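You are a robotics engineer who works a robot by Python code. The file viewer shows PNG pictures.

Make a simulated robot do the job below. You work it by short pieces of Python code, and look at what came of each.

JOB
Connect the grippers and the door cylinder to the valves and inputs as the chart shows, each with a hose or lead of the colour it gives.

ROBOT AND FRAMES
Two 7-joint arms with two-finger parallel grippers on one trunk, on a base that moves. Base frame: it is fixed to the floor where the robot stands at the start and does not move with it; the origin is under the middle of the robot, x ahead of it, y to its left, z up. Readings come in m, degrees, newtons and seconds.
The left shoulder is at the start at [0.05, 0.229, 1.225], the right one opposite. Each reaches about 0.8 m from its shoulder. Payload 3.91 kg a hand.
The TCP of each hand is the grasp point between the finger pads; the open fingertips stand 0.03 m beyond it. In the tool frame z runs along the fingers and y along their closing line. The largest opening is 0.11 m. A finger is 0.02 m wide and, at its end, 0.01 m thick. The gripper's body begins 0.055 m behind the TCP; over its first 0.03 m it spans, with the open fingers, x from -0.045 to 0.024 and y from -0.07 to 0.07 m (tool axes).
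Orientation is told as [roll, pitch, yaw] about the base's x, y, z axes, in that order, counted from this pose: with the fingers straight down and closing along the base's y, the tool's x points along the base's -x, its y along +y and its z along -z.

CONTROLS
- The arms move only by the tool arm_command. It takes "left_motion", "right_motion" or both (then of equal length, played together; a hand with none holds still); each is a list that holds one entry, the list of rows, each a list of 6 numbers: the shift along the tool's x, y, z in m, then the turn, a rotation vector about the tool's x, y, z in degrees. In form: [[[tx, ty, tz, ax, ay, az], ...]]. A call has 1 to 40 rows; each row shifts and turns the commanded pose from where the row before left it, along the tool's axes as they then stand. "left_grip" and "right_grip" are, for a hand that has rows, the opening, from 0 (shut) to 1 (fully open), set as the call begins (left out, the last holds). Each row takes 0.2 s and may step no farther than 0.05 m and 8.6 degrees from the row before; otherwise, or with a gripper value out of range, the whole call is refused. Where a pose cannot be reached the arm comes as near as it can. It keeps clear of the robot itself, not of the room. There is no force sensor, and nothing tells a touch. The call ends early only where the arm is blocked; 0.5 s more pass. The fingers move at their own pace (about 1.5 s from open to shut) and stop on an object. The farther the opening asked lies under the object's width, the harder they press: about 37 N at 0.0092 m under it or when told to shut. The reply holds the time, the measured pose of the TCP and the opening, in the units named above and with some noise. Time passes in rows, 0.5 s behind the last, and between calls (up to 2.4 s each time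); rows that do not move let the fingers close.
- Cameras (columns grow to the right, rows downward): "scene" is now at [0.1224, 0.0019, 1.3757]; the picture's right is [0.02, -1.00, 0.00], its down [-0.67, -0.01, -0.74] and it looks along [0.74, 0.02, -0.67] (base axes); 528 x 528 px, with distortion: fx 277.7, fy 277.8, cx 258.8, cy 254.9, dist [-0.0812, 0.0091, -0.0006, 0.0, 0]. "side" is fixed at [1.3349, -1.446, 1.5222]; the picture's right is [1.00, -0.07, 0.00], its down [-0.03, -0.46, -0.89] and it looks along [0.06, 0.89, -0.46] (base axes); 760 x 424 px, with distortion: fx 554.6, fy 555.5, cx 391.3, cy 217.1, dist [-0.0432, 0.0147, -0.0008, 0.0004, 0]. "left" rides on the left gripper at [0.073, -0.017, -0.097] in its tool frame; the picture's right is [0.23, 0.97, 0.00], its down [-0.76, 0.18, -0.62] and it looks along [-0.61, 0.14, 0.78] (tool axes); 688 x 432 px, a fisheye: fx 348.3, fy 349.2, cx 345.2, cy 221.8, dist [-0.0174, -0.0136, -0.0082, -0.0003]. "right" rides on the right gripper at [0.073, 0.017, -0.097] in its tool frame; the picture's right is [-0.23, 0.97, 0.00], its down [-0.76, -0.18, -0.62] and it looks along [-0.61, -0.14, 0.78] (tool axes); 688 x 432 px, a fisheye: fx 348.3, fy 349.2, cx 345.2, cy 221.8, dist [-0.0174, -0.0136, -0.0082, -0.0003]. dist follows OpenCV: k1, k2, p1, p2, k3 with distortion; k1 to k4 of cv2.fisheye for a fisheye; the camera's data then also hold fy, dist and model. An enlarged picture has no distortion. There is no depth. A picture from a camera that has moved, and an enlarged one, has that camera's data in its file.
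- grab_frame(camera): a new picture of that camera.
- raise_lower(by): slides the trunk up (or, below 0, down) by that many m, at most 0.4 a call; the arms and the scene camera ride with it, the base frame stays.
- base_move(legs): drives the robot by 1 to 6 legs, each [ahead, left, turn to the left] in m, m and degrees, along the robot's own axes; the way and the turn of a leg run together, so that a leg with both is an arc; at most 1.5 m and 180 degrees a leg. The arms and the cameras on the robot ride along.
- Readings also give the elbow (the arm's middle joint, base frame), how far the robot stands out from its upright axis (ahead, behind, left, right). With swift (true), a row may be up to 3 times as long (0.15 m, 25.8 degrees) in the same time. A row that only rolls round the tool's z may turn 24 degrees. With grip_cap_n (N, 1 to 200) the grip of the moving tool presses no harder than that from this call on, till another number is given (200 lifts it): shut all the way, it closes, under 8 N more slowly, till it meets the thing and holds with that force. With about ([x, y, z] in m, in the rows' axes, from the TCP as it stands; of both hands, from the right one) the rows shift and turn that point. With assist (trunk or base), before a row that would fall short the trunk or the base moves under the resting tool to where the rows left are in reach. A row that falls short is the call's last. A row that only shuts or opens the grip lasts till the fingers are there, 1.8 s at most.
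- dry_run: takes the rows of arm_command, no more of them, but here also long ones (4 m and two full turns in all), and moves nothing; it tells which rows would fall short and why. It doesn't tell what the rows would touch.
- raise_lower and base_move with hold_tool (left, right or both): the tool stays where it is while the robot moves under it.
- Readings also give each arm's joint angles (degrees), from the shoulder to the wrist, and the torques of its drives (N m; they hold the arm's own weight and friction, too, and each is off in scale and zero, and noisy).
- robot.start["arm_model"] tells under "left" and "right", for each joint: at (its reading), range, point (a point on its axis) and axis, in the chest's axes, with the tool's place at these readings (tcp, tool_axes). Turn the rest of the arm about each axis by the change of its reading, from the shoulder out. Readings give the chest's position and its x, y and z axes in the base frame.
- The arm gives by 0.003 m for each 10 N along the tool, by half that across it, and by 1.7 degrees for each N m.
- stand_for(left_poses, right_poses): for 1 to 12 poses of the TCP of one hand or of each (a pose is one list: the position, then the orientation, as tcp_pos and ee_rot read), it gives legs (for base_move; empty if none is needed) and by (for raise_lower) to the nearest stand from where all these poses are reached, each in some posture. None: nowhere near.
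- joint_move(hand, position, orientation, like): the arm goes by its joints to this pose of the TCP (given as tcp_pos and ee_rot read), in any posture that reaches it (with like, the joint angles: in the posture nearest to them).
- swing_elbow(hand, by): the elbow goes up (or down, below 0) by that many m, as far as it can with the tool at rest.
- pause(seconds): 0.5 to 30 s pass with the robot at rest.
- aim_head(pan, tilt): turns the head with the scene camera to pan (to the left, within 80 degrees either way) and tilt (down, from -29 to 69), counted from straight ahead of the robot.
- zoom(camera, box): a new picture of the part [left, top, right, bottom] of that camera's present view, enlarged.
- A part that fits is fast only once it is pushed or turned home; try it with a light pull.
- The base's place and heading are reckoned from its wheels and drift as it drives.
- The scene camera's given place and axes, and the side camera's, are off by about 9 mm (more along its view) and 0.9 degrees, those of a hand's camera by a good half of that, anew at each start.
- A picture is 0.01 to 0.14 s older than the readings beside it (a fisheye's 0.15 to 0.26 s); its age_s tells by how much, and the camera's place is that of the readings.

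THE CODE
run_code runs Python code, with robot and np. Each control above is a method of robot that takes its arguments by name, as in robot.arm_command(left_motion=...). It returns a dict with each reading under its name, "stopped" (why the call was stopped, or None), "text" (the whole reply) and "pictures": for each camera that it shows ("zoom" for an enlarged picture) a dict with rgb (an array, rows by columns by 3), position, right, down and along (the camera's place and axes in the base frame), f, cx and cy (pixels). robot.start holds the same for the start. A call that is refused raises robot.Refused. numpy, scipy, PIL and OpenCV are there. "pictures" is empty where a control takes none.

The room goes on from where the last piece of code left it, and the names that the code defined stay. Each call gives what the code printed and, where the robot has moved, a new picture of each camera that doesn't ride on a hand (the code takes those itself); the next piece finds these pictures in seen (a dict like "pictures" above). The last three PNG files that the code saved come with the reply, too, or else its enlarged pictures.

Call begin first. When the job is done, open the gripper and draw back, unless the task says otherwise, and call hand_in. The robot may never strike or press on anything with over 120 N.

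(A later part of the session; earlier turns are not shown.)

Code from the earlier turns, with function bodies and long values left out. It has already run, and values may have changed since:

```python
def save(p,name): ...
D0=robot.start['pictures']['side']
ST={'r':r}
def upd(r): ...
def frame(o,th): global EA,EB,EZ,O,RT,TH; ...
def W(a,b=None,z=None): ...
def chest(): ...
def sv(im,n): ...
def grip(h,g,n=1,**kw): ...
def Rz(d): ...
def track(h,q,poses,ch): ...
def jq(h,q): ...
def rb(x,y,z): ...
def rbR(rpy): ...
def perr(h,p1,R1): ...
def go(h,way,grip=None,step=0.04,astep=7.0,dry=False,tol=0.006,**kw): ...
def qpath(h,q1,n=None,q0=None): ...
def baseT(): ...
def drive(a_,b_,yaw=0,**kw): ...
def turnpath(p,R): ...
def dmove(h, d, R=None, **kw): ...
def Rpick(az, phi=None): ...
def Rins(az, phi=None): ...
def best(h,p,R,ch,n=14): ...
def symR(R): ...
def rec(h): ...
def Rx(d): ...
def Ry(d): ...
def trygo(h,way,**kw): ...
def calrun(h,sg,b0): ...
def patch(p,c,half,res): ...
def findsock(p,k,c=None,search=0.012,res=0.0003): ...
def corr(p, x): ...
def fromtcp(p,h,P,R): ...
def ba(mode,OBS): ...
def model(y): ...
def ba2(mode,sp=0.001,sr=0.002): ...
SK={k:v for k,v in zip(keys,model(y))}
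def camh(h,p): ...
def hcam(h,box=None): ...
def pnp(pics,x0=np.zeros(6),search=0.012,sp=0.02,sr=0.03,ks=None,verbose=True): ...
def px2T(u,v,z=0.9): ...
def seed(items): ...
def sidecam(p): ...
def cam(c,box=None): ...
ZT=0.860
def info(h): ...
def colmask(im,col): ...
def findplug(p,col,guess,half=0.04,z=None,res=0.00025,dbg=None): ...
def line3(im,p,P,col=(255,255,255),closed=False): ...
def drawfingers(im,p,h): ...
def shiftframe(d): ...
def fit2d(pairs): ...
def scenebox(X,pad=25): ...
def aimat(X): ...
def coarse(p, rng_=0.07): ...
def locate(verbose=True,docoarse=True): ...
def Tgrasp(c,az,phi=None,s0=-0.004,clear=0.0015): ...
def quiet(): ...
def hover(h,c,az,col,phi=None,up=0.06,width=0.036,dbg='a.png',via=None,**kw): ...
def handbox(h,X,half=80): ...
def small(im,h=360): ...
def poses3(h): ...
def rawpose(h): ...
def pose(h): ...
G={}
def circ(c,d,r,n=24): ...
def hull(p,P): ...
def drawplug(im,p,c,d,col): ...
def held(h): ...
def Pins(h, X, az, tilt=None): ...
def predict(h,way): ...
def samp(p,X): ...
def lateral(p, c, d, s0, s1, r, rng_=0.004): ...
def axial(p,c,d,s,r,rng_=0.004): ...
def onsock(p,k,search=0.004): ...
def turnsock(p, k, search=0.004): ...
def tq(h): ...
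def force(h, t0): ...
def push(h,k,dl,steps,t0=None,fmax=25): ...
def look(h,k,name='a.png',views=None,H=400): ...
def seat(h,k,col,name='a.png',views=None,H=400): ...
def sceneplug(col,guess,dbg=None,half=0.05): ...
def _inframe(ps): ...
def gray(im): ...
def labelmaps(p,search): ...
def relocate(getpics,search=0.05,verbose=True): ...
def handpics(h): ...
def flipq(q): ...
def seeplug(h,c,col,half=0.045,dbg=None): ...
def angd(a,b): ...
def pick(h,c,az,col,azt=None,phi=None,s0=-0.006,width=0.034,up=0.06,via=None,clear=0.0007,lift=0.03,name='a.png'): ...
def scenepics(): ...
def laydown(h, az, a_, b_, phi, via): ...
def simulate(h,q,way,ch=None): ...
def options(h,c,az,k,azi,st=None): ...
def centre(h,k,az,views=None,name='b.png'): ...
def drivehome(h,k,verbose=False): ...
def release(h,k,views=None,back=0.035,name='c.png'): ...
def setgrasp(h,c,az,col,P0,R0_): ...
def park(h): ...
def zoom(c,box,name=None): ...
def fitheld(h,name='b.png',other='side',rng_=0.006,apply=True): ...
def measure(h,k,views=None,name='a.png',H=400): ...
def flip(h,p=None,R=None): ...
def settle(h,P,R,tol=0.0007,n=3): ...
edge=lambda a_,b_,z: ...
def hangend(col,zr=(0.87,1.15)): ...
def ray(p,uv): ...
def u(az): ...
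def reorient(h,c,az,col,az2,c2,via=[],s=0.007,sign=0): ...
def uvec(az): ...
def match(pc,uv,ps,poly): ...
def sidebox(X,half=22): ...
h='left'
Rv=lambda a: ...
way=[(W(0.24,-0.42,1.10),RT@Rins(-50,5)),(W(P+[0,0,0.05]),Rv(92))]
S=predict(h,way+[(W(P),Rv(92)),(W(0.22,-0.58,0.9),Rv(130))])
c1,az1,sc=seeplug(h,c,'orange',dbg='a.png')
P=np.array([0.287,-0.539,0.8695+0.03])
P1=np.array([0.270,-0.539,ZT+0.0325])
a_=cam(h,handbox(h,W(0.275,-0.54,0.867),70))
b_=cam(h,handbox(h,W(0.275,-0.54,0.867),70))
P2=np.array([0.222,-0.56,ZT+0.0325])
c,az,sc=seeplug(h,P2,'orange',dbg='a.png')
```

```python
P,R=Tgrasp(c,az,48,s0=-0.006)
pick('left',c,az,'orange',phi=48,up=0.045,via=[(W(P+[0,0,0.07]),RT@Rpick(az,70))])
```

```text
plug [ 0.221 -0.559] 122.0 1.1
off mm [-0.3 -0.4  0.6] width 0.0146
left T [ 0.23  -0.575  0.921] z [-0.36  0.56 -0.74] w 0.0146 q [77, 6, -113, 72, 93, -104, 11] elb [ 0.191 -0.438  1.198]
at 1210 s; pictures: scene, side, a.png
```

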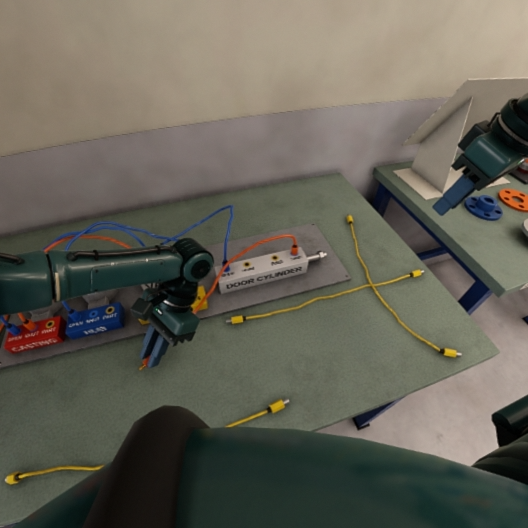

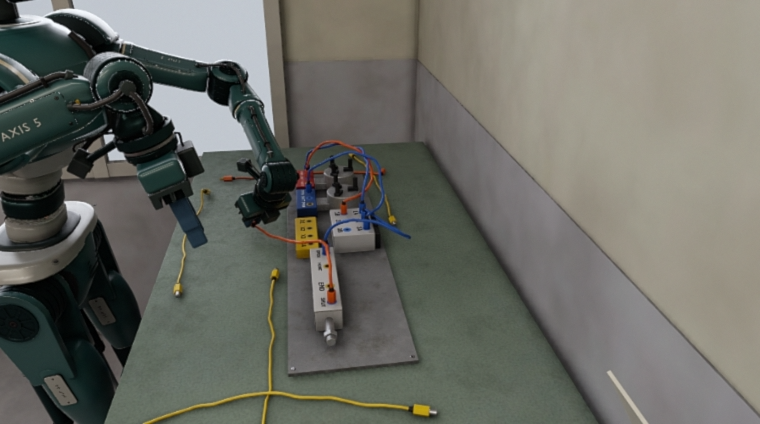

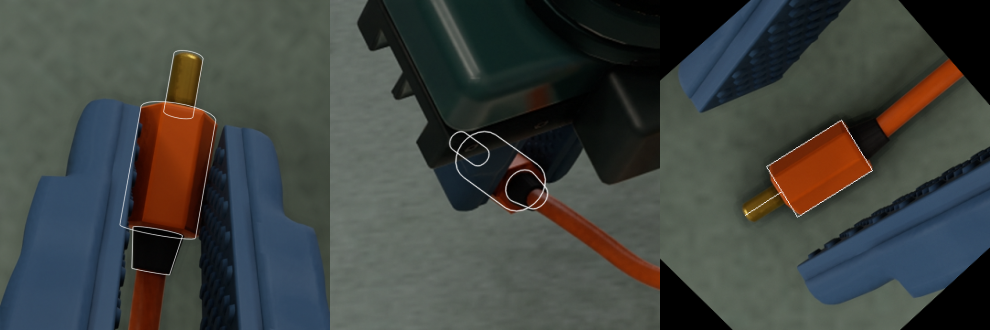

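```python
upd(robot.aim_head(pan=0,tilt=45))
way=[(W(0.25,-0.585,0.98),RT@Rpick(122,75)),(W(0.33,-0.60,1.10),RT@Rins(-58,15)),(W(0.44,-0.61,1.14),RT@Rins(-50,40)),(W(0.52,-0.605,1.09),RT@Rins(-35,48))]
S=predict('left',way);print(S[::4].round(2))
trygo('left',way,step=0.015,astep=4);upd(robot.pause(seconds=1));info('left')
save(cam('side',[260,130,480,330]),'a.png');save(cam('left'),'c.png')
```

```text
[[  79.19   10.22 -110.41   78.69   91.8  -100.65   12.99    0.      0.19   -0.42    1.21]
 [  86.52   25.05 -101.2    97.16   87.51  -86.55   14.65    0.      0.18   -0.34    1.26]
 [  90.83   33.92  -90.05   98.43   88.99  -75.4     6.76    0.      0.16   -0.3     1.28]
 [  86.09   33.66  -82.74   84.82   85.62  -54.76    1.02    0.      0.16   -0.3     1.26]
 [  80.43   26.14  -84.92   69.39   72.42  -40.4    12.49    0.      0.17   -0.33    1.23]]
left T [ 0.519 -0.609  1.092] z [ 0.61 -0.43 -0.67] w 0.0146 q [80, 26, -84, 70, 72, -41, 12] elb [ 0.174 -0.335  1.229]
at 1219 s; pictures: scene, side, a.png, c.png
```

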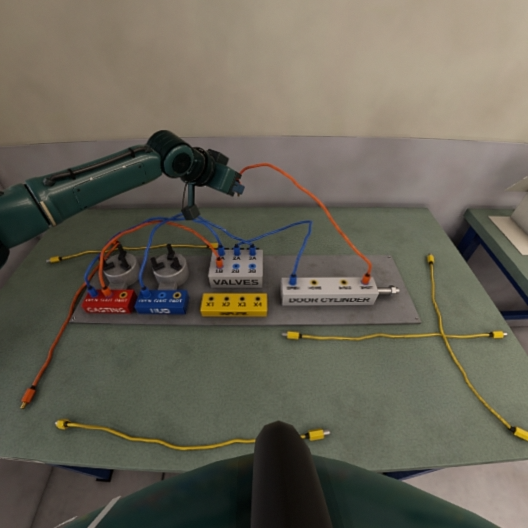

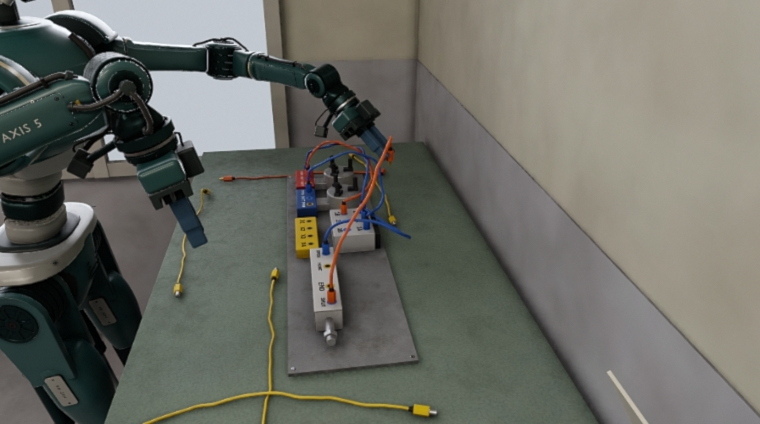

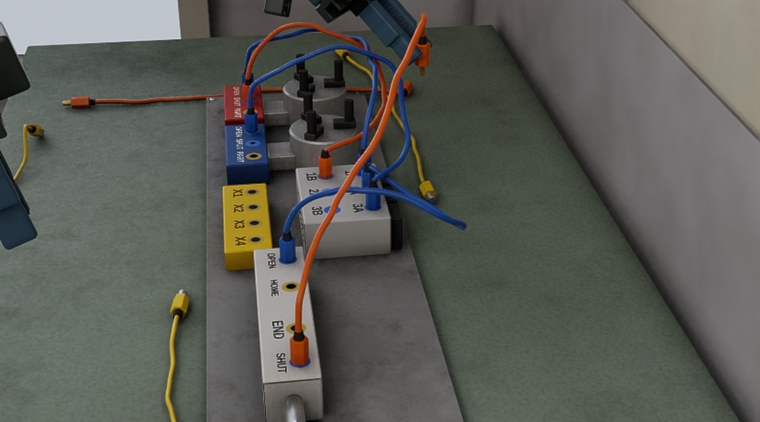

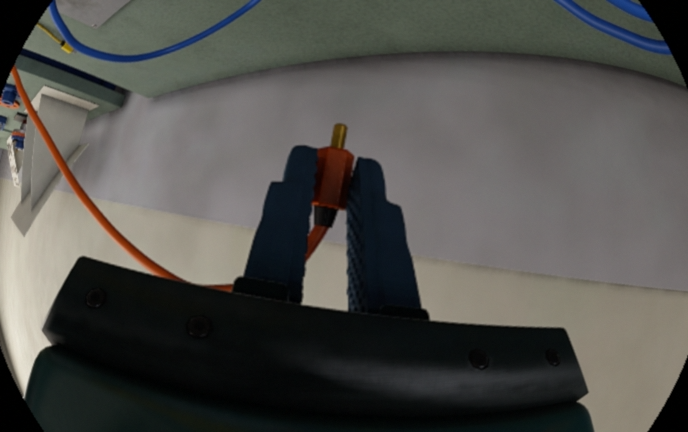

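```python
Pp,Rp=Pins('left',SK['2B']+[0,0,0.03],-8)
way=[(W(0.485,-0.607,1.04),RT@Rins(-20,48)),(W(0.43,-0.61,1.015),RT@Rins(-10,48)),(Pp,Rp)]
trygo('left',way,step=0.01,astep=3);upd(robot.pause(seconds=1));info('left')
save(cam('side',[260,150,460,330]),'a.png');fitheld('left',apply=False)
```

```text
left T [ 0.415 -0.61   0.984] z [ 0.73 -0.11 -0.67] w 0.0146 q [65, 28, -87, 95, 22, -63, 74] elb [ 0.146 -0.327  1.159]
held: c [-2.4  0.8 29. ] was [-2.4  0.6 29.2] phi 48.5 was 47.8 side tilt -0.1
at 1227 s; pictures: scene, side, a.png, b.png
```

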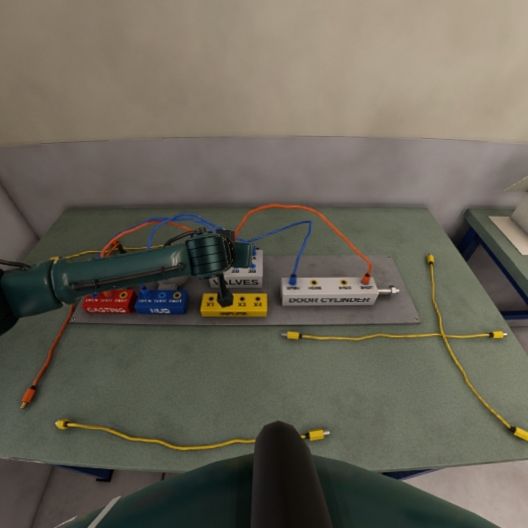

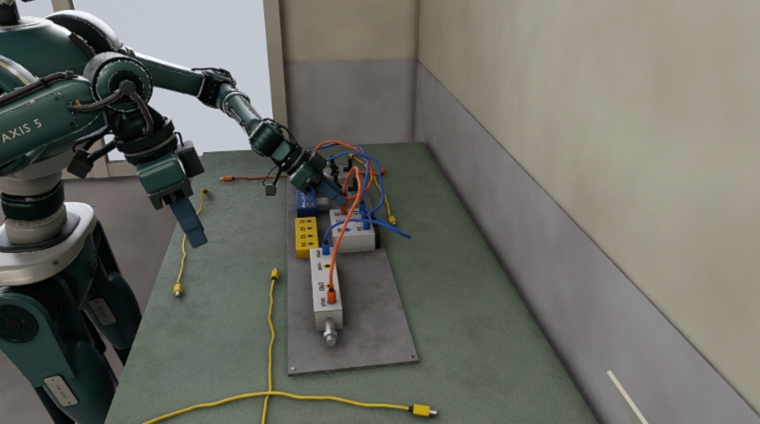

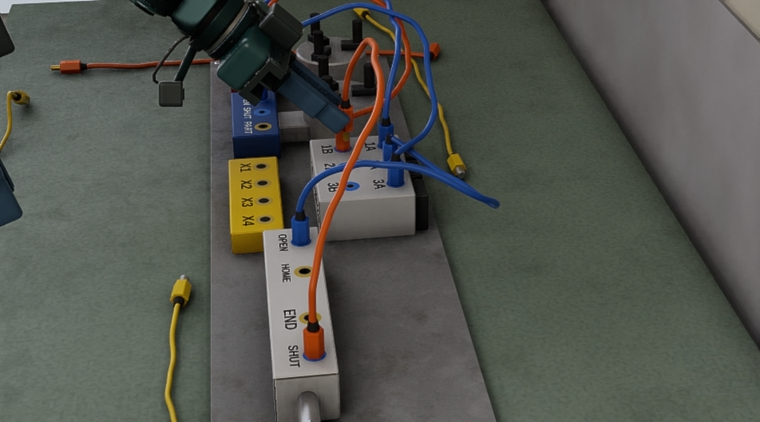

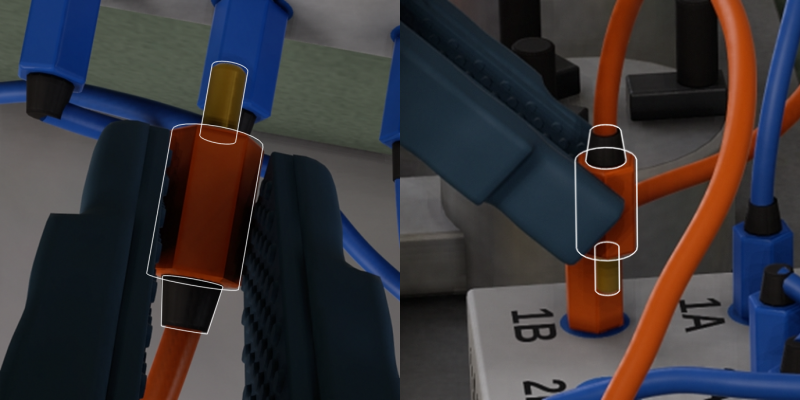

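```python
_turnsock=turnsock
def turnsock(p,k,search=0.004):
    q,sh=_turnsock(p,k,search)
    if sh is not None and np.linalg.norm(np.array(p['position'])-sidecam(D0)['position'])<0.01 and np.linalg.norm(sh)>0.0009: print('(side port reading dropped',(sh*1e3).round(1),')',end='');return p,None
    return q,sh
go('left',[Pins('left',SK['2B']+[0,0,0.006],-8)],step=0.012);upd(robot.pause(seconds=0.5))
print(measure('left','2B',None,'b.png'))
```

```text
left port [-0.1 -1.7 -0.2];  side port None; lat 1.4 (0.285) lat -0.2 (0.109) | shift [-0.3 -1.4  0.2] tip-port [-0.3 -1.3  7.2]
(array([-0.   , -0.001,  0.007]), array([-0.   , -0.001,  0.   ]))
at 1229 s; pictures: scene, side, b.png
```

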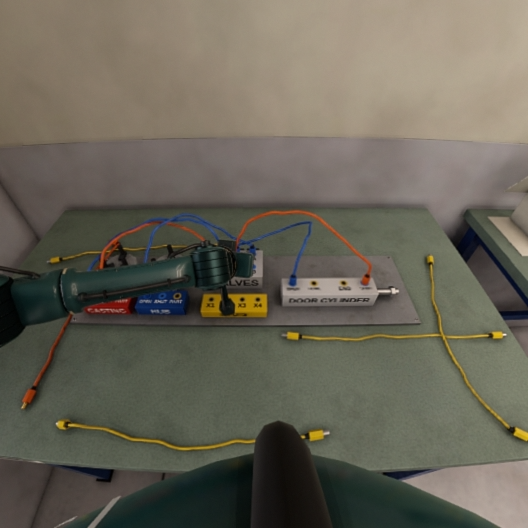

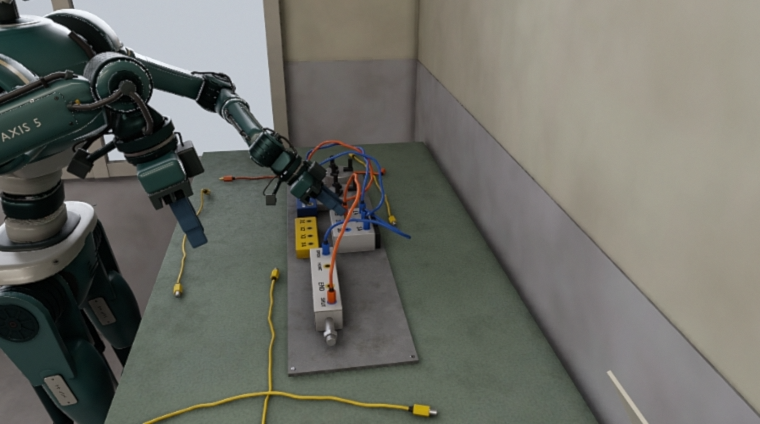

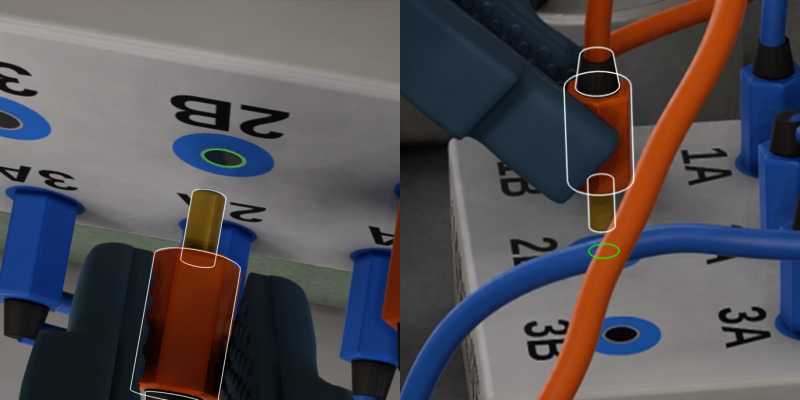

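```python
dmove('left',RT@np.array([0.0003,0.0013,-0.001]));upd(robot.pause(seconds=0.5))
err,dl=measure('left','2B',None,'b.png');G['left']['dl']=dl;G['left']['err']=err
if np.hypot(*err[:2])<0.0009:
    drivehome('left','2B');release('left','2B');info('left')
```

```text
left port [-0.3 -0.7 -0.7];  side port None; lat 0.5 (0.294) lat -0.3 (0.115) | shift [-0.3 -0.5 -2.4] tip-port [0.1 0.2 3.6]
  push 1.7/-0 -0.6/-1 -1.2/-1 -4.1/-2 -4.4/-4 -5.5/-5 -7.8/-5 -8.4/-7 -10.5/-10 -10.5/-11 -11.5/-13 -14.8/-10 -14.7/-14 -14.8/-15 -14.8/-18
  pull -14.7/-14 -14.4/-11 -15.3/-8 -15.4/-5 -15.5/-4 -15.0/0 -15.1/3 -15.0/2 -14.2/7
left T [ 0.326 -0.6    1.076] z [ 0.74 -0.1  -0.67] w 0.0217 q [70, 36, -84, 122, 26, -82, 78] elb [ 0.136 -0.285  1.191]
at 1247 s; pictures: scene, side, b.png, c.png
```

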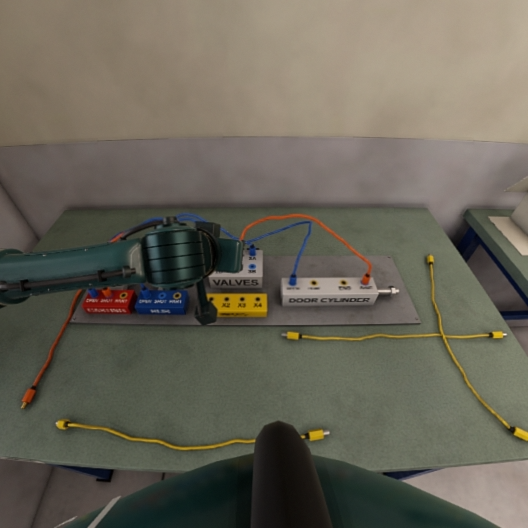

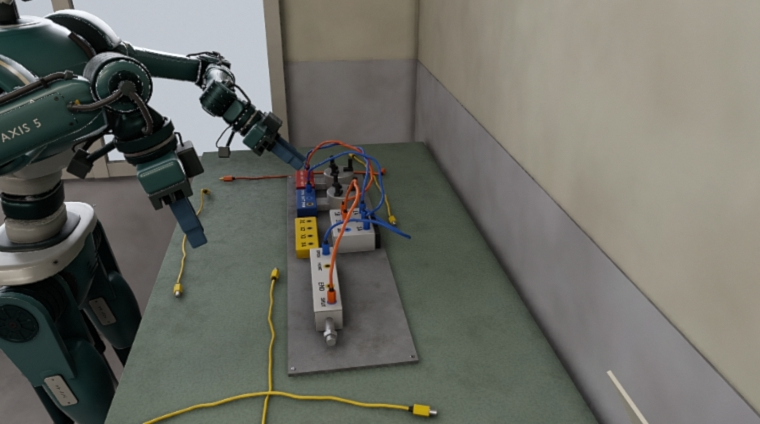

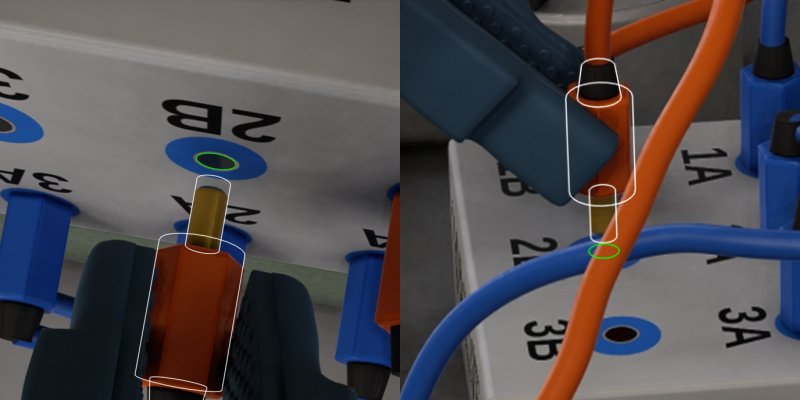

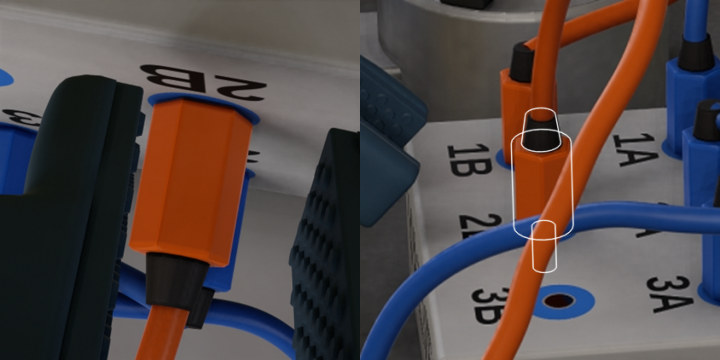

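```python
park('left');aimat([0.2,-0.3,0.86]);upd(robot.pause(seconds=0.5))
c,az,sc=sceneplug('orange',(0.13,-0.213),dbg='a.png');print(c,az,sc)
for st in (None,(-0.16,-0.6,1.277,0),(-0.2,-0.5,1.277,0)):
    print(st)
    options('left',c,az,'HS',-40,st)
```

```text
[ 0.129 -0.217  0.867] 176.0 0.9317538738250732
None
left 1 err 0.006 margin 2 pick [59, 61, -92, 73, -90, 102, -170] ins [86, 60, -125, 100, -125, 8, -153] elbow b -0.19 -0.16
left -1 err 0.0 margin 6 pick [70, 60, -110, 72, 98, -96, 7] ins [66, 64, -99, 100, 69, -17, 5] elbow b -0.19 -0.16
(-0.16, -0.6, 1.277, 0)
left 1 err 0.0 margin 7 pick [67, 56, -104, 81, -81, 97, -159] ins [60, 54, -91, 103, -136, 27, -151] elbow b -0.13 -0.1
left -1 err 0.0 margin 8 pick [70, 56, -109, 81, 101, -95, 21] ins [63, 54, -95, 103, 43, -25, 32] elbow b -0.13 -0.1
(-0.2, -0.5, 1.277, 0)
left 1 err 0.0 margin 8 pick [68, 42, -103, 77, -77, 98, -149] ins [63, 36, -92, 93, -140, 33, -142] elbow b -0.1 -0.05
left -1 err 0.0 margin 10 pick [70, 41, -106, 77, 105, -96, 30] ins [65, 36, -95, 93, 39, -32, 40] elbow b -0.1 -0.05
at 1252 s; pictures: scene, side, a.png
```

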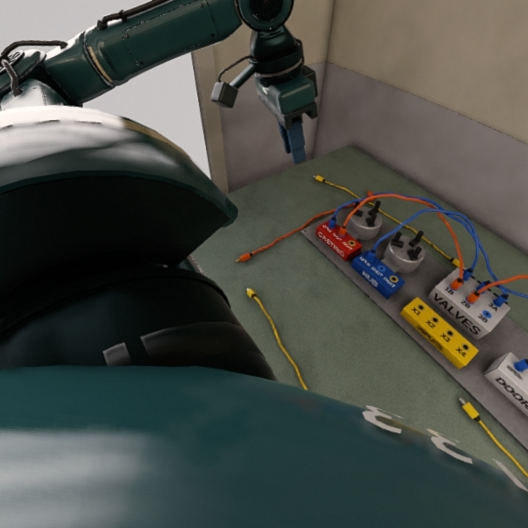

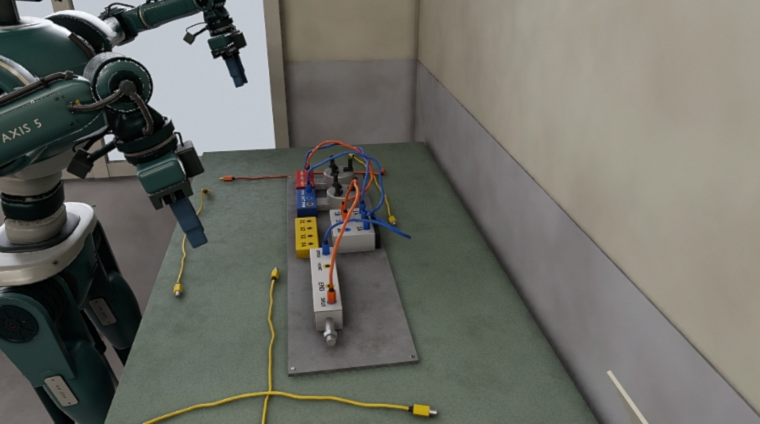

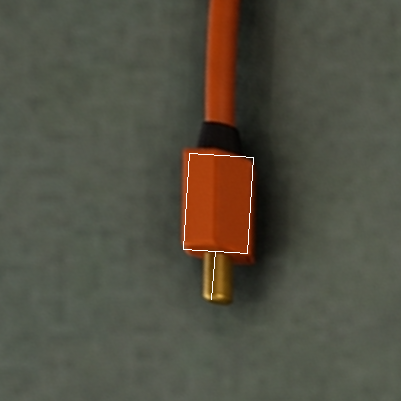

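```python
drive(-0.16,-0.6,0);upd(robot.aim_head(pan=0,tilt=45));upd(robot.pause(seconds=0.5));relocate(scenepics)
P,R=Tgrasp(c,az,48,s0=-0.006);via=[(W(P+[0.0,0,0.12]),RT@Rpick(az,80))]
S=predict('left',via+[(W(P+[0,0,0.045]),RT@R),(W(P),RT@R)]);print(S[::2].round(2))
if S[:,7].max()<0.002: pick('left',c,az,'orange',phi=48,up=0.045,via=via)
```

```text
base [-0.161 -0.601  0.097]
coarse [6.885 0.    0.002 0.   ]
fine 18 labels [-0.001 -0.     0.023] median err 9e-05 base [-0.161 -0.602  0.074]
[[  76.59   93.21  -62.96  122.59   95.03  -90.11   16.5     0.     -0.11   -0.07    1.28]
 [  71.98   92.09  -67.64  123.68   91.91  -89.11   21.42    0.     -0.1    -0.07    1.28]
 [  67.27   89.52  -72.39  122.96   88.76  -88.18   26.22    0.     -0.09   -0.07    1.27]
 [  62.63   85.67  -77.    120.26   86.12  -87.29   30.59    0.     -0.07   -0.07    1.26]
 [  60.54   74.47  -80.15  106.85   89.47  -97.39   28.54    0.     -0.02   -0.08    1.23]
 [  58.39   63.11  -84.12   90.54   92.49 -106.27   24.66    0.      0.03   -0.11    1.19]
 [  54.85   59.28  -85.9    84.33   90.03 -101.36   21.94    0.      0.03   -0.12    1.18]]
plug [ 0.131 -0.215] 179.0 1.11
off mm [ 0.5 -0.3 -0.8] width 0.0145
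left T [ 0.15  -0.216  0.918] z [-0.67  0.01 -0.74] w 0.0145 q [57, 62, -84, 87, 93, -104, 24] elb [ 0.026 -0.112  1.186]
at 1265 s; pictures: scene, side, a.png
```

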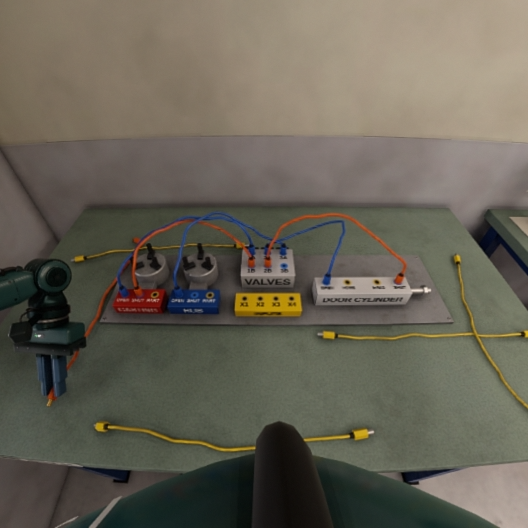

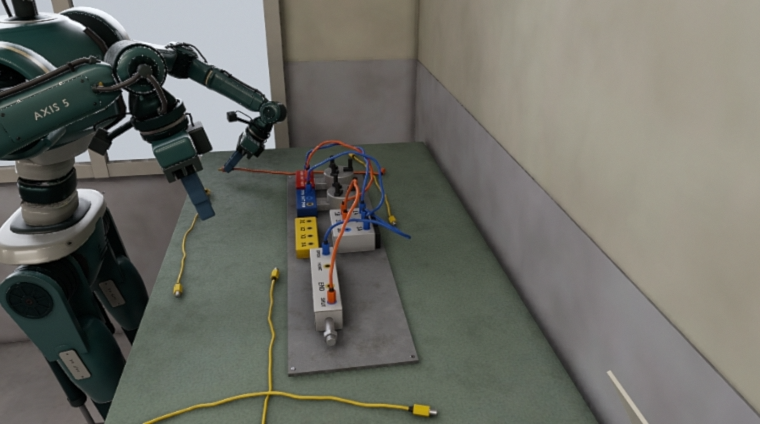

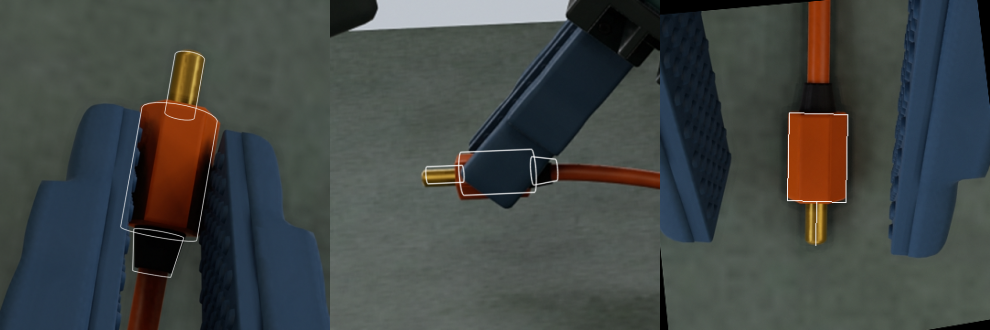

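```python
way=[(W(0.17,-0.205,1.0),RT@Rpick(179,75)),(W(0.27,-0.19,1.16),RT@Rins(0,15)),(W(0.38,-0.18,1.30),RT@Rins(0,45)),(W(0.36,-0.17,1.37),RT@Rins(0,45))]
S=predict('left',way);print(S[::4].round(2))
if S[:,9].max()<0.06: trygo('left',way,step=0.02,astep=4)
upd(robot.pause(seconds=2));info('left')
```

```text
[[  58.62   67.08  -82.44   93.95   91.78 -101.41   26.17    0.      0.01   -0.1     1.2 ]
 [  65.14   81.42  -74.69  111.35   88.36  -92.08   28.75    0.     -0.05   -0.07    1.25]
 [  73.79   82.58  -66.75  111.19   87.61  -91.76   27.67    0.     -0.05   -0.07    1.26]
 [  81.27   78.73  -60.24  105.77   83.08  -88.37   25.44    0.     -0.03   -0.08    1.27]
 [  87.08   71.32  -55.92   96.31   74.76  -79.65   21.92    0.      0.01   -0.09    1.28]]
left T [ 0.356 -0.169  1.37 ] z [ 0.71 -0.   -0.71] w 0.0145 q [93, 69, -50, 92, 76, -91, 19] elb [ 0.015 -0.093  1.298]
at 1273 s; pictures: scene, side
```

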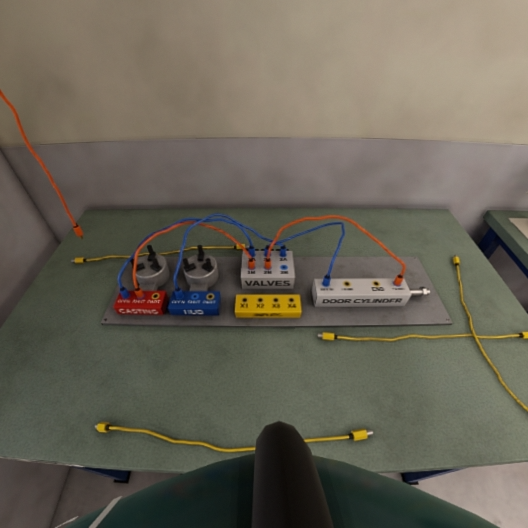

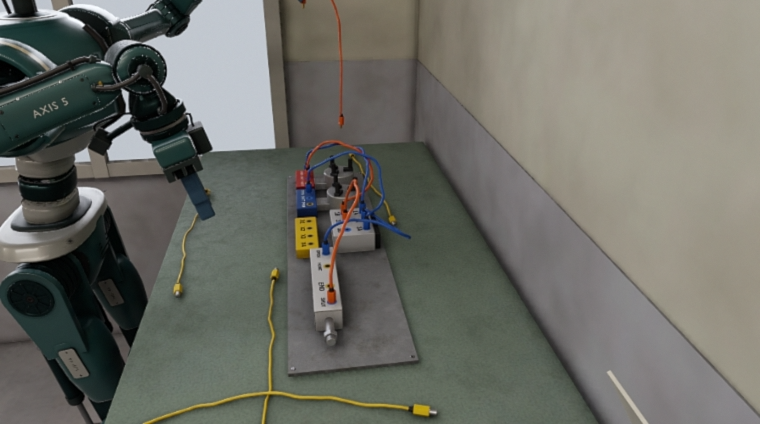

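```python
trygo('right',[(rb(0.33,-0.45,1.22),chest()[1]@Rins(10,15))])
way=[(W(0.17,-0.17,1.38),RT@Rins(-20,45)),(W(0.14,-0.35,1.36),RT@Rins(-65,45)),(W(0.135,-0.66,1.29),RT@Rins(-88,45))]
S=predict('left',way);print(S[::4].round(2))
if S[:,9].max()<0.06: trygo('left',way,step=0.015,astep=3)
upd(robot.pause(seconds=5));info('left')
```

```text
[[ 92.47  72.97 -48.32  96.47  80.7  -90.93  17.14   0.    -0.01  -0.08   1.3 ]
 [ 91.56  90.85 -43.29 108.09 101.46 -90.66   7.74   0.    -0.1   -0.07   1.29]
 [ 94.35  98.19 -43.66 115.36 120.24 -89.77  -3.4    0.    -0.14  -0.07   1.29]
 [ 94.69  89.46 -44.77 122.05 132.02 -86.28 -10.54   0.    -0.09  -0.07   1.29]
 [ 95.01  72.75 -47.32 130.33 127.76 -78.03  -1.75   0.    -0.01  -0.08   1.3 ]
 [ 96.94  50.55 -56.14 132.2  114.03 -70.21  10.1    0.     0.1   -0.15   1.32]
 [ 97.61  28.29 -66.24 124.63 101.56 -64.18  14.02   0.     0.17  -0.24   1.32]]
left T [ 0.138 -0.66   1.289] z [ 0.03 -0.71 -0.71] w 0.0145 q [99, 29, -68, 124, 103, -63, 13] elb [ 0.167 -0.245  1.33 ]
at 1293 s; pictures: scene, side
```

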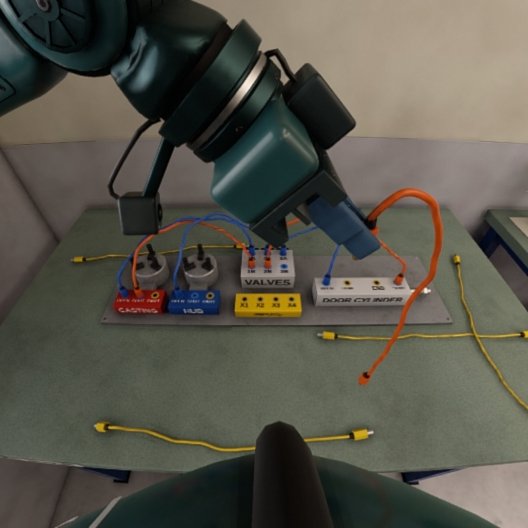

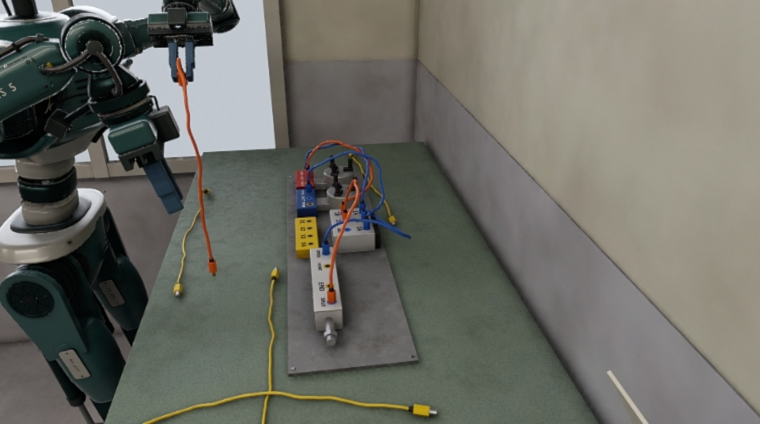

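```python
way=[(W(0.135,-0.66,1.255),RT@Rins(-88,45)),(W(0.14,-0.635,1.20),RT@Rins(-90,45)),(W(0.17,-0.53,1.11),RT@Rins(-92,45)),(W(0.21,-0.39,1.02),RT@Rins(-92,45))]
S=predict('left',way);print(S[::4].round(2))
trygo('left',way,step=0.015,astep=3);upd(robot.pause(seconds=0.5));info('left')
c,az,sc=sceneplug('orange',(0.165,-0.775),dbg='a.png',half=0.06);print(c,az,sc);options('right',c,az,'3B',15)
```

```text
[[ 97.62  29.31 -69.08 125.79 100.35 -61.7   13.8    0.     0.17  -0.24   1.32]
 [ 88.13  36.49 -74.77 131.73  93.42 -56.75   6.86   0.     0.15  -0.21   1.27]
 [ 75.69  55.34 -77.14 132.71  98.36 -53.05 -19.37   0.     0.08  -0.13   1.23]
 [ 65.45  69.41 -77.95 124.76 109.46 -52.09 -49.67   0.     0.01  -0.09   1.23]]
left T [ 0.209 -0.391  1.02 ] z [-0.02 -0.7  -0.71] w 0.0145 q [57, 74, -76, 114, 118, -54, -70] elb [-0.021 -0.081  1.228]
[ 0.17  -0.781  0.867] -156.0 1.0354349613189697
right 1 err 0.0 margin 7 pick [69, 23, -106, 76, -80, 100, -148] ins [71, 25, -100, 88, -154, 51, -104] elbow b -0.98 -0.94
right -1 err 0.0 margin 8 pick [70, 22, -108, 76, 101, -99, 32] ins [72, 25, -102, 88, 26, -51, 78] elbow b -0.97 -0.93
at 1301 s; pictures: scene, side, a.png
```

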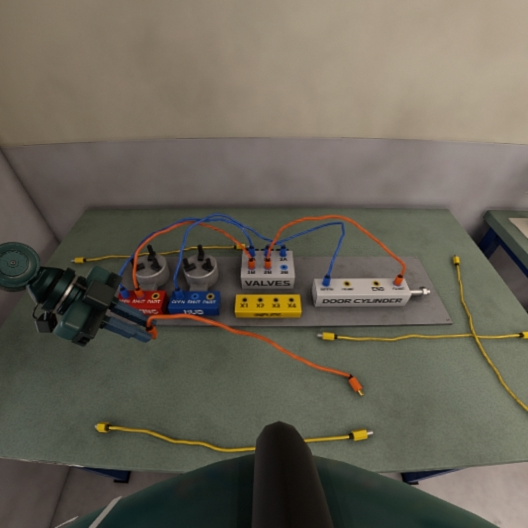

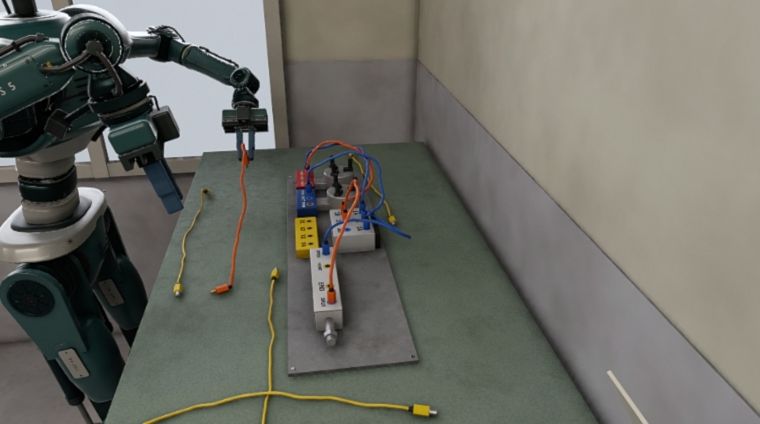

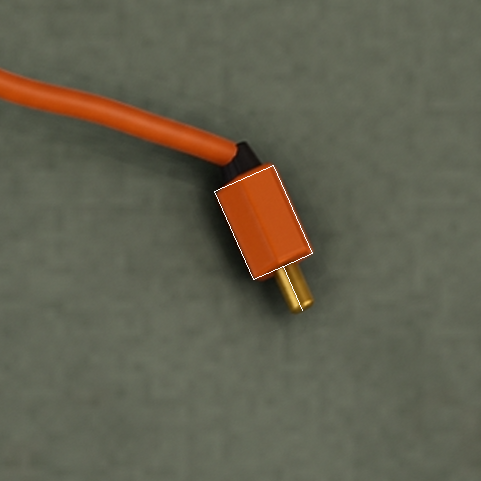

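```python
P,R=Tgrasp(c,az,50,s0=-0.006);via=[(W(P+[0.0,0,0.10]),RT@Rpick(az,80))]
S=predict('right',via+[(W(P+[0,0,0.045]),RT@R),(W(P),RT@R)]);print(S[::3].round(2))
if S[:,7].max()<0.002: pick('right',c,az,'orange',phi=50,up=0.045,via=via,width=0.03)
```

```text
[[  84.11   98.19  -62.6   121.34   98.87  -95.2    13.49    0.     -0.14   -1.14    1.29]
 [  79.59   89.6   -66.86  128.52   94.18  -93.64   24.81    0.     -0.09   -1.14    1.28]
 [  75.02   76.33  -72.    130.62   88.01  -94.12   36.05    0.     -0.02   -1.13    1.26]
 [  70.89   60.73  -77.9   127.01   82.39  -95.23   44.54    0.      0.05   -1.1     1.23]
 [  67.15   44.99  -83.35  117.94   78.78  -95.63   48.51    0.      0.11   -1.04    1.19]
 [  65.14   33.66  -88.08   96.54   89.11 -105.54   41.57    0.      0.13   -0.99    1.17]
 [  60.63   27.1   -92.01   82.11   88.   -104.99   34.86    0.      0.14   -0.96    1.14]]
plug [ 0.17 -0.78] -155.0 1.1
off mm [-0.5 -0.4  0. ] width 0.0147
right T [ 0.187 -0.773  0.921] z [-0.58 -0.28 -0.77] w 0.0147 q [69, 28, -100, 87, 96, -103, 37] elb [ 0.153 -0.962  1.171]
at 1309 s; pictures: scene, side, a.png
```

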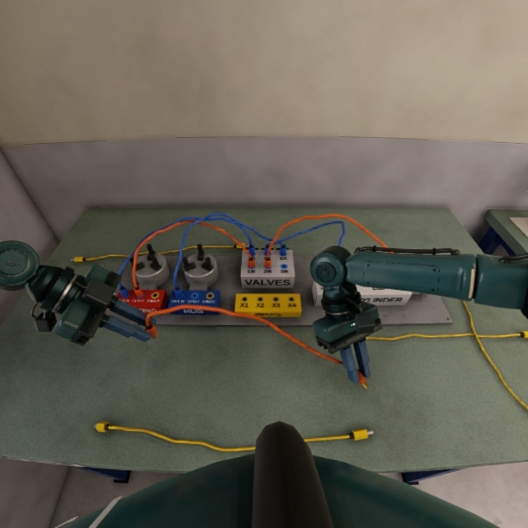

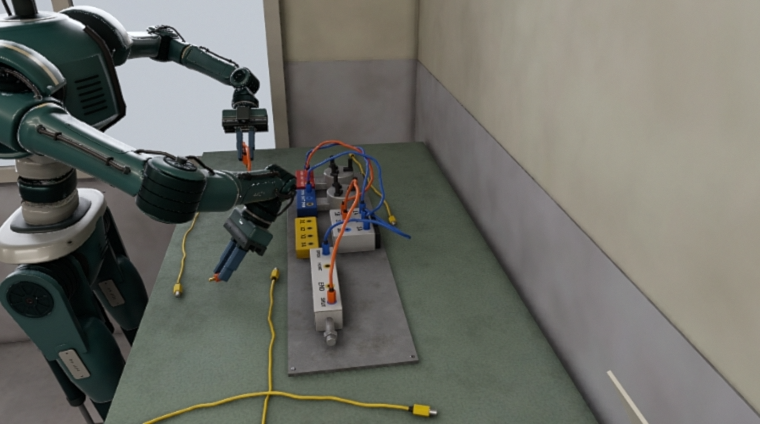

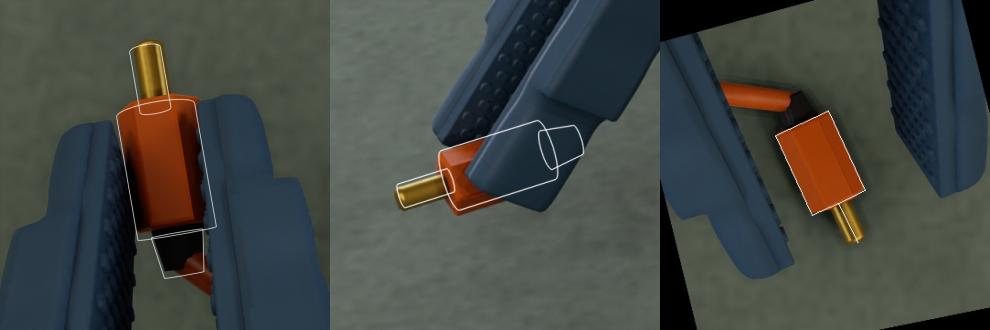

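```python
way=[(W(0.19,-0.76,0.955),RT@Rpick(-150,80)),(W(0.19,-0.755,0.965),RT@Rins(45,20))]
trygo('right',way,step=0.015,astep=4)
Pp,Rp=Pins('left',SK['HS']+[0,0,0.035],-10)
way=[(W(0.25,-0.42,1.02),RT@Rins(-55,48)),(W(0.30,-0.44,1.0),RT@Rins(-20,48)),(Pp,Rp)]
S=predict('left',way);print(S[::3].round(2))
trygo('left',way,step=0.012,astep=3);info('left');fitheld('left',apply=False)
```

```text
[[ 58.72  75.51 -78.73 116.35 115.01 -47.26 -62.93   0.    -0.03  -0.08   1.23]
 [ 59.72  75.43 -82.95 123.15  89.61 -30.27 -24.91   0.    -0.02  -0.08   1.23]
 [ 54.06  69.31 -79.49 126.83  42.56 -34.67  31.55   0.    -0.    -0.09   1.2 ]
 [ 47.37  57.42 -73.53 125.44  20.39 -55.82  59.6    0.     0.03  -0.13   1.16]]
left T [ 0.339 -0.441  0.976] z [ 0.73 -0.13 -0.67] w 0.0145 q [46, 49, -72, 116, 15, -61, 66] elb [ 0.049 -0.152  1.13 ]
held: c [-0.5  0.7 28. ] was [-1.2  0.6 28.4] phi 48.1 was 47.9 side tilt -0.3
at 1320 s; pictures: scene, side, b.png
```

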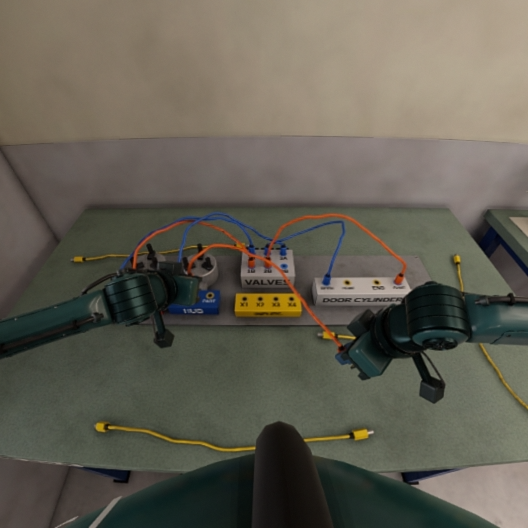

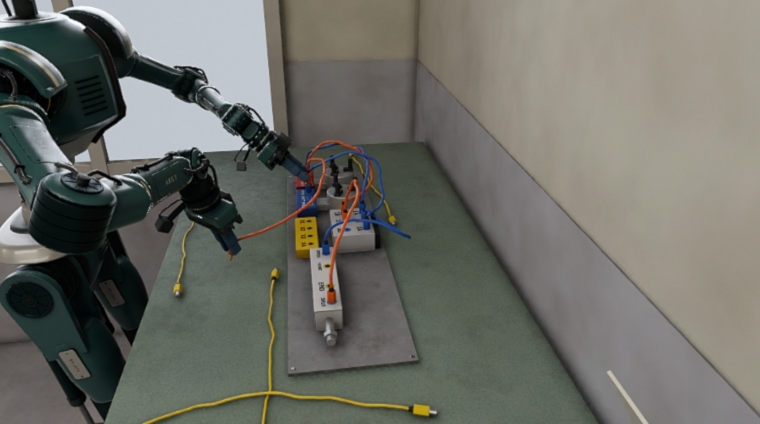

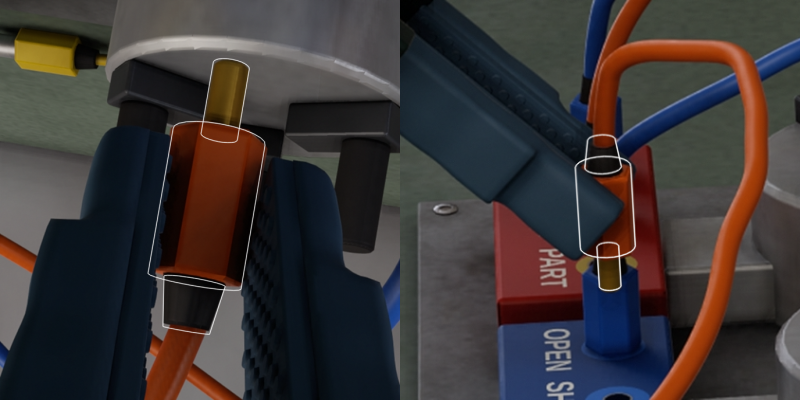

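```python
centre('left','HS',-10)
```

```text
left port [-0.2 -0.7 -0.3];  side port [-0.1  0.1  0.2]; lat 0.5 (0.199) lat -0.6 (0.127) | shift [-0.5 -0.5 -0.7] tip-port [-1.7 -1.2  4.5]
  left port [ 0.1 -1.   0.4];  side port [-0.2  0.1  0.2]; lat 0.7 (0.207) lat -0.4 (0.139) | shift [-0.4 -0.7  0. ] tip-port [0.5 0.1 4.4]
at 1323 s; pictures: scene, side, b.png
```

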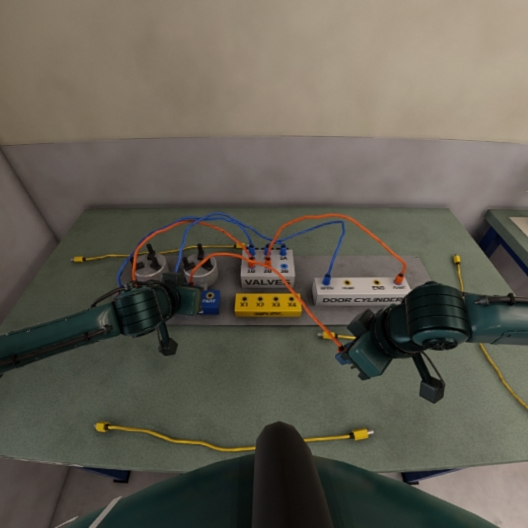

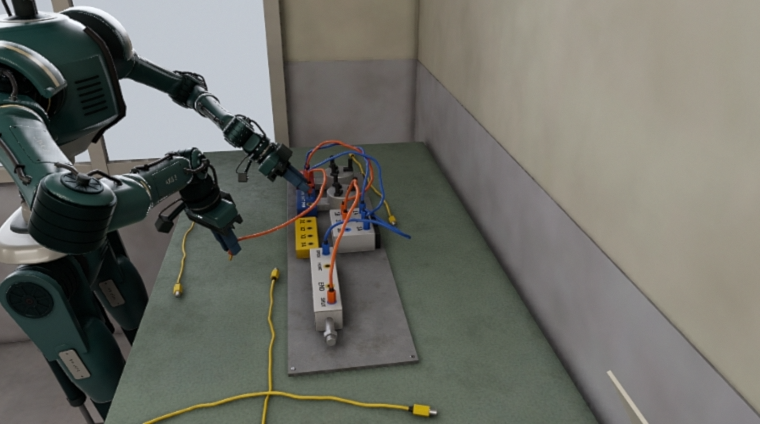

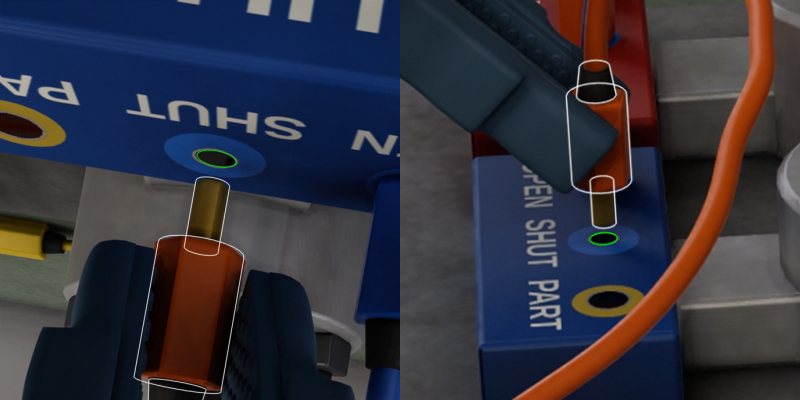

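```python
drivehome('left','HS');release('left','HS');park('left');info('left')
```

```text
push 2.8/-1 0.8/-1 -1.1/-1 -2.5/-4 -4.5/-5 -5.6/-6 -6.2/-8 -6.7/-10 -7.2/-13 -10.1/-10 -11.3/-13 -11.7/-14 -12.5/-17 -12.3/-21
  pull -12.2/-15 -12.5/-12 -11.6/-10 -11.9/-8 -11.3/-4 -11.6/-1 -11.4/0 -11.4/2 -11.2/5
['left hand out of reach, approached as far as the arm can: row 2 (row 2: joint 4 at its end (1 is at the shoulder); short by 0.012 m and 0.0 degrees)']
left [ 1.134 -0.181  1.119] [ -0.1 -47.6  -6.9] w 0.0217 q [55.7, 59.7, -60.9, 143.9, 35.2, -83.2, 66.3] elb [0.9046, 0.1151, 1.1861]
base [0.7305, -0.3785, 3.1] chest z 1.2747 t 1341.1
Traceback (most recent call last):
  File "code194", line 1, in <module>
    drivehome('left','HS');release('left','HS');park('left');info('left')
                                                ~~~~^^^^^^^^
  File "code108", line 4, in park
    go(h,[(p+[0,0,max(0,1.13-p[2])],R),(rb(0.36,0.40*sg,1.18),chest()[1]@Rins(-15*sg,15))])
    ~~^^^^^^^^^^^^^^^^^^^^^^^^^^^^^^^^^^^^^^^^^^^^^^^^^^^^^^^^^^^^^^^^^^^^^^^^^^^^^^^^^^^^^
  File "code28", line 13, in go
    print([l for l in r['text'].split('\n') if 'short' in l]);show(h);raise Stop('short')
                                                                      ^^^^^^^^^^^^^^^^^^^
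Stop: short
at 1341 s; pictures: scene, side, c.png
```

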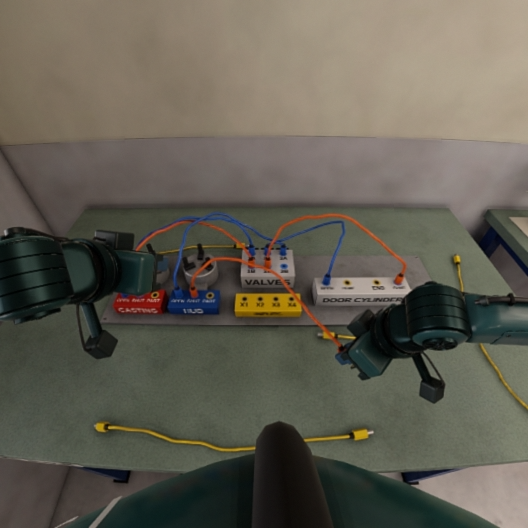

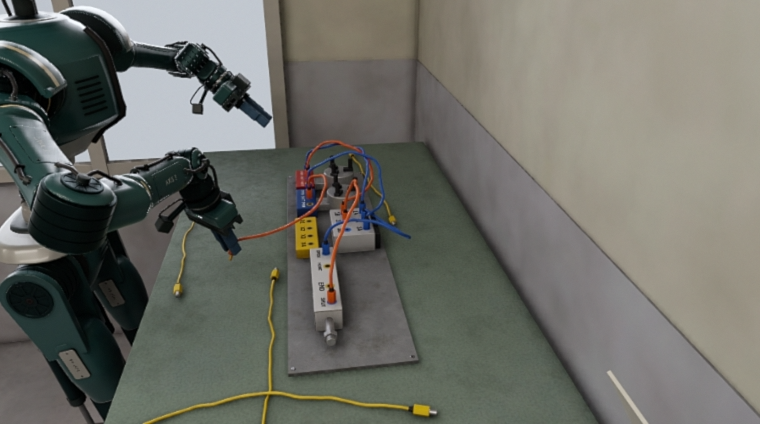

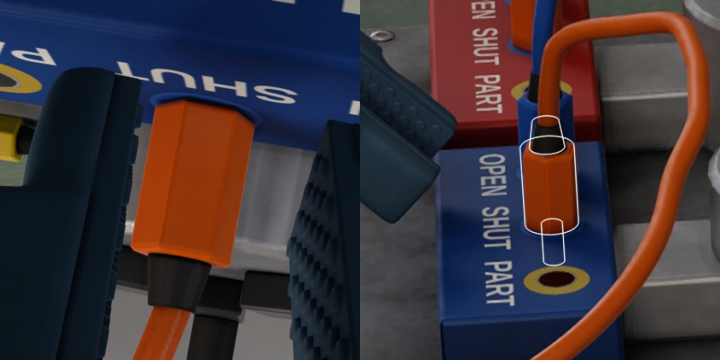

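```python
def park(h):
    sg=1 if h=='left' else -1;p,R=pose(h)
    go(h,[(p+[0,0,max(0,1.06-p[2])],R),(rb(0.36,0.40*sg,1.18),chest()[1]@Rins(-15*sg,15))])
park('left')
Pp,Rp=Pins('right',SK['3B']+[0,0,0.035],3)
way=[(W(0.27,-0.73,0.985),RT@Rins(35,40)),(W(0.35,-0.68,0.995),RT@Rins(15,50)),(Pp,Rp)]
S=predict('right',way);print(S[::3].round(2))
trygo('right',way,step=0.01,astep=3);upd(robot.pause(seconds=1));info('right')
save(cam('side',[260,130,460,300]),'a.png');save(cam('right'),'c.png')
```

```text
[[ 66.77  56.76 -94.1  129.61  47.65 -59.07  40.02   0.     0.06  -1.08   1.2 ]
 [ 61.48  50.38 -88.24 122.49  28.81 -54.94  56.67   0.     0.08  -1.06   1.17]
 [ 58.64  36.32 -84.   111.79  15.25 -65.52  71.57   0.     0.11  -1.     1.14]
 [ 60.22  22.74 -81.71  93.39  14.4  -70.51  75.87   0.     0.15  -0.94   1.13]]
right T [ 0.415 -0.654  0.988] z [ 0.76  0.04 -0.64] w 0.0146 q [60, 23, -81, 93, 14, -70, 75] elb [ 0.146 -0.937  1.132]
at 1350 s; pictures: scene, side, a.png, c.png
```

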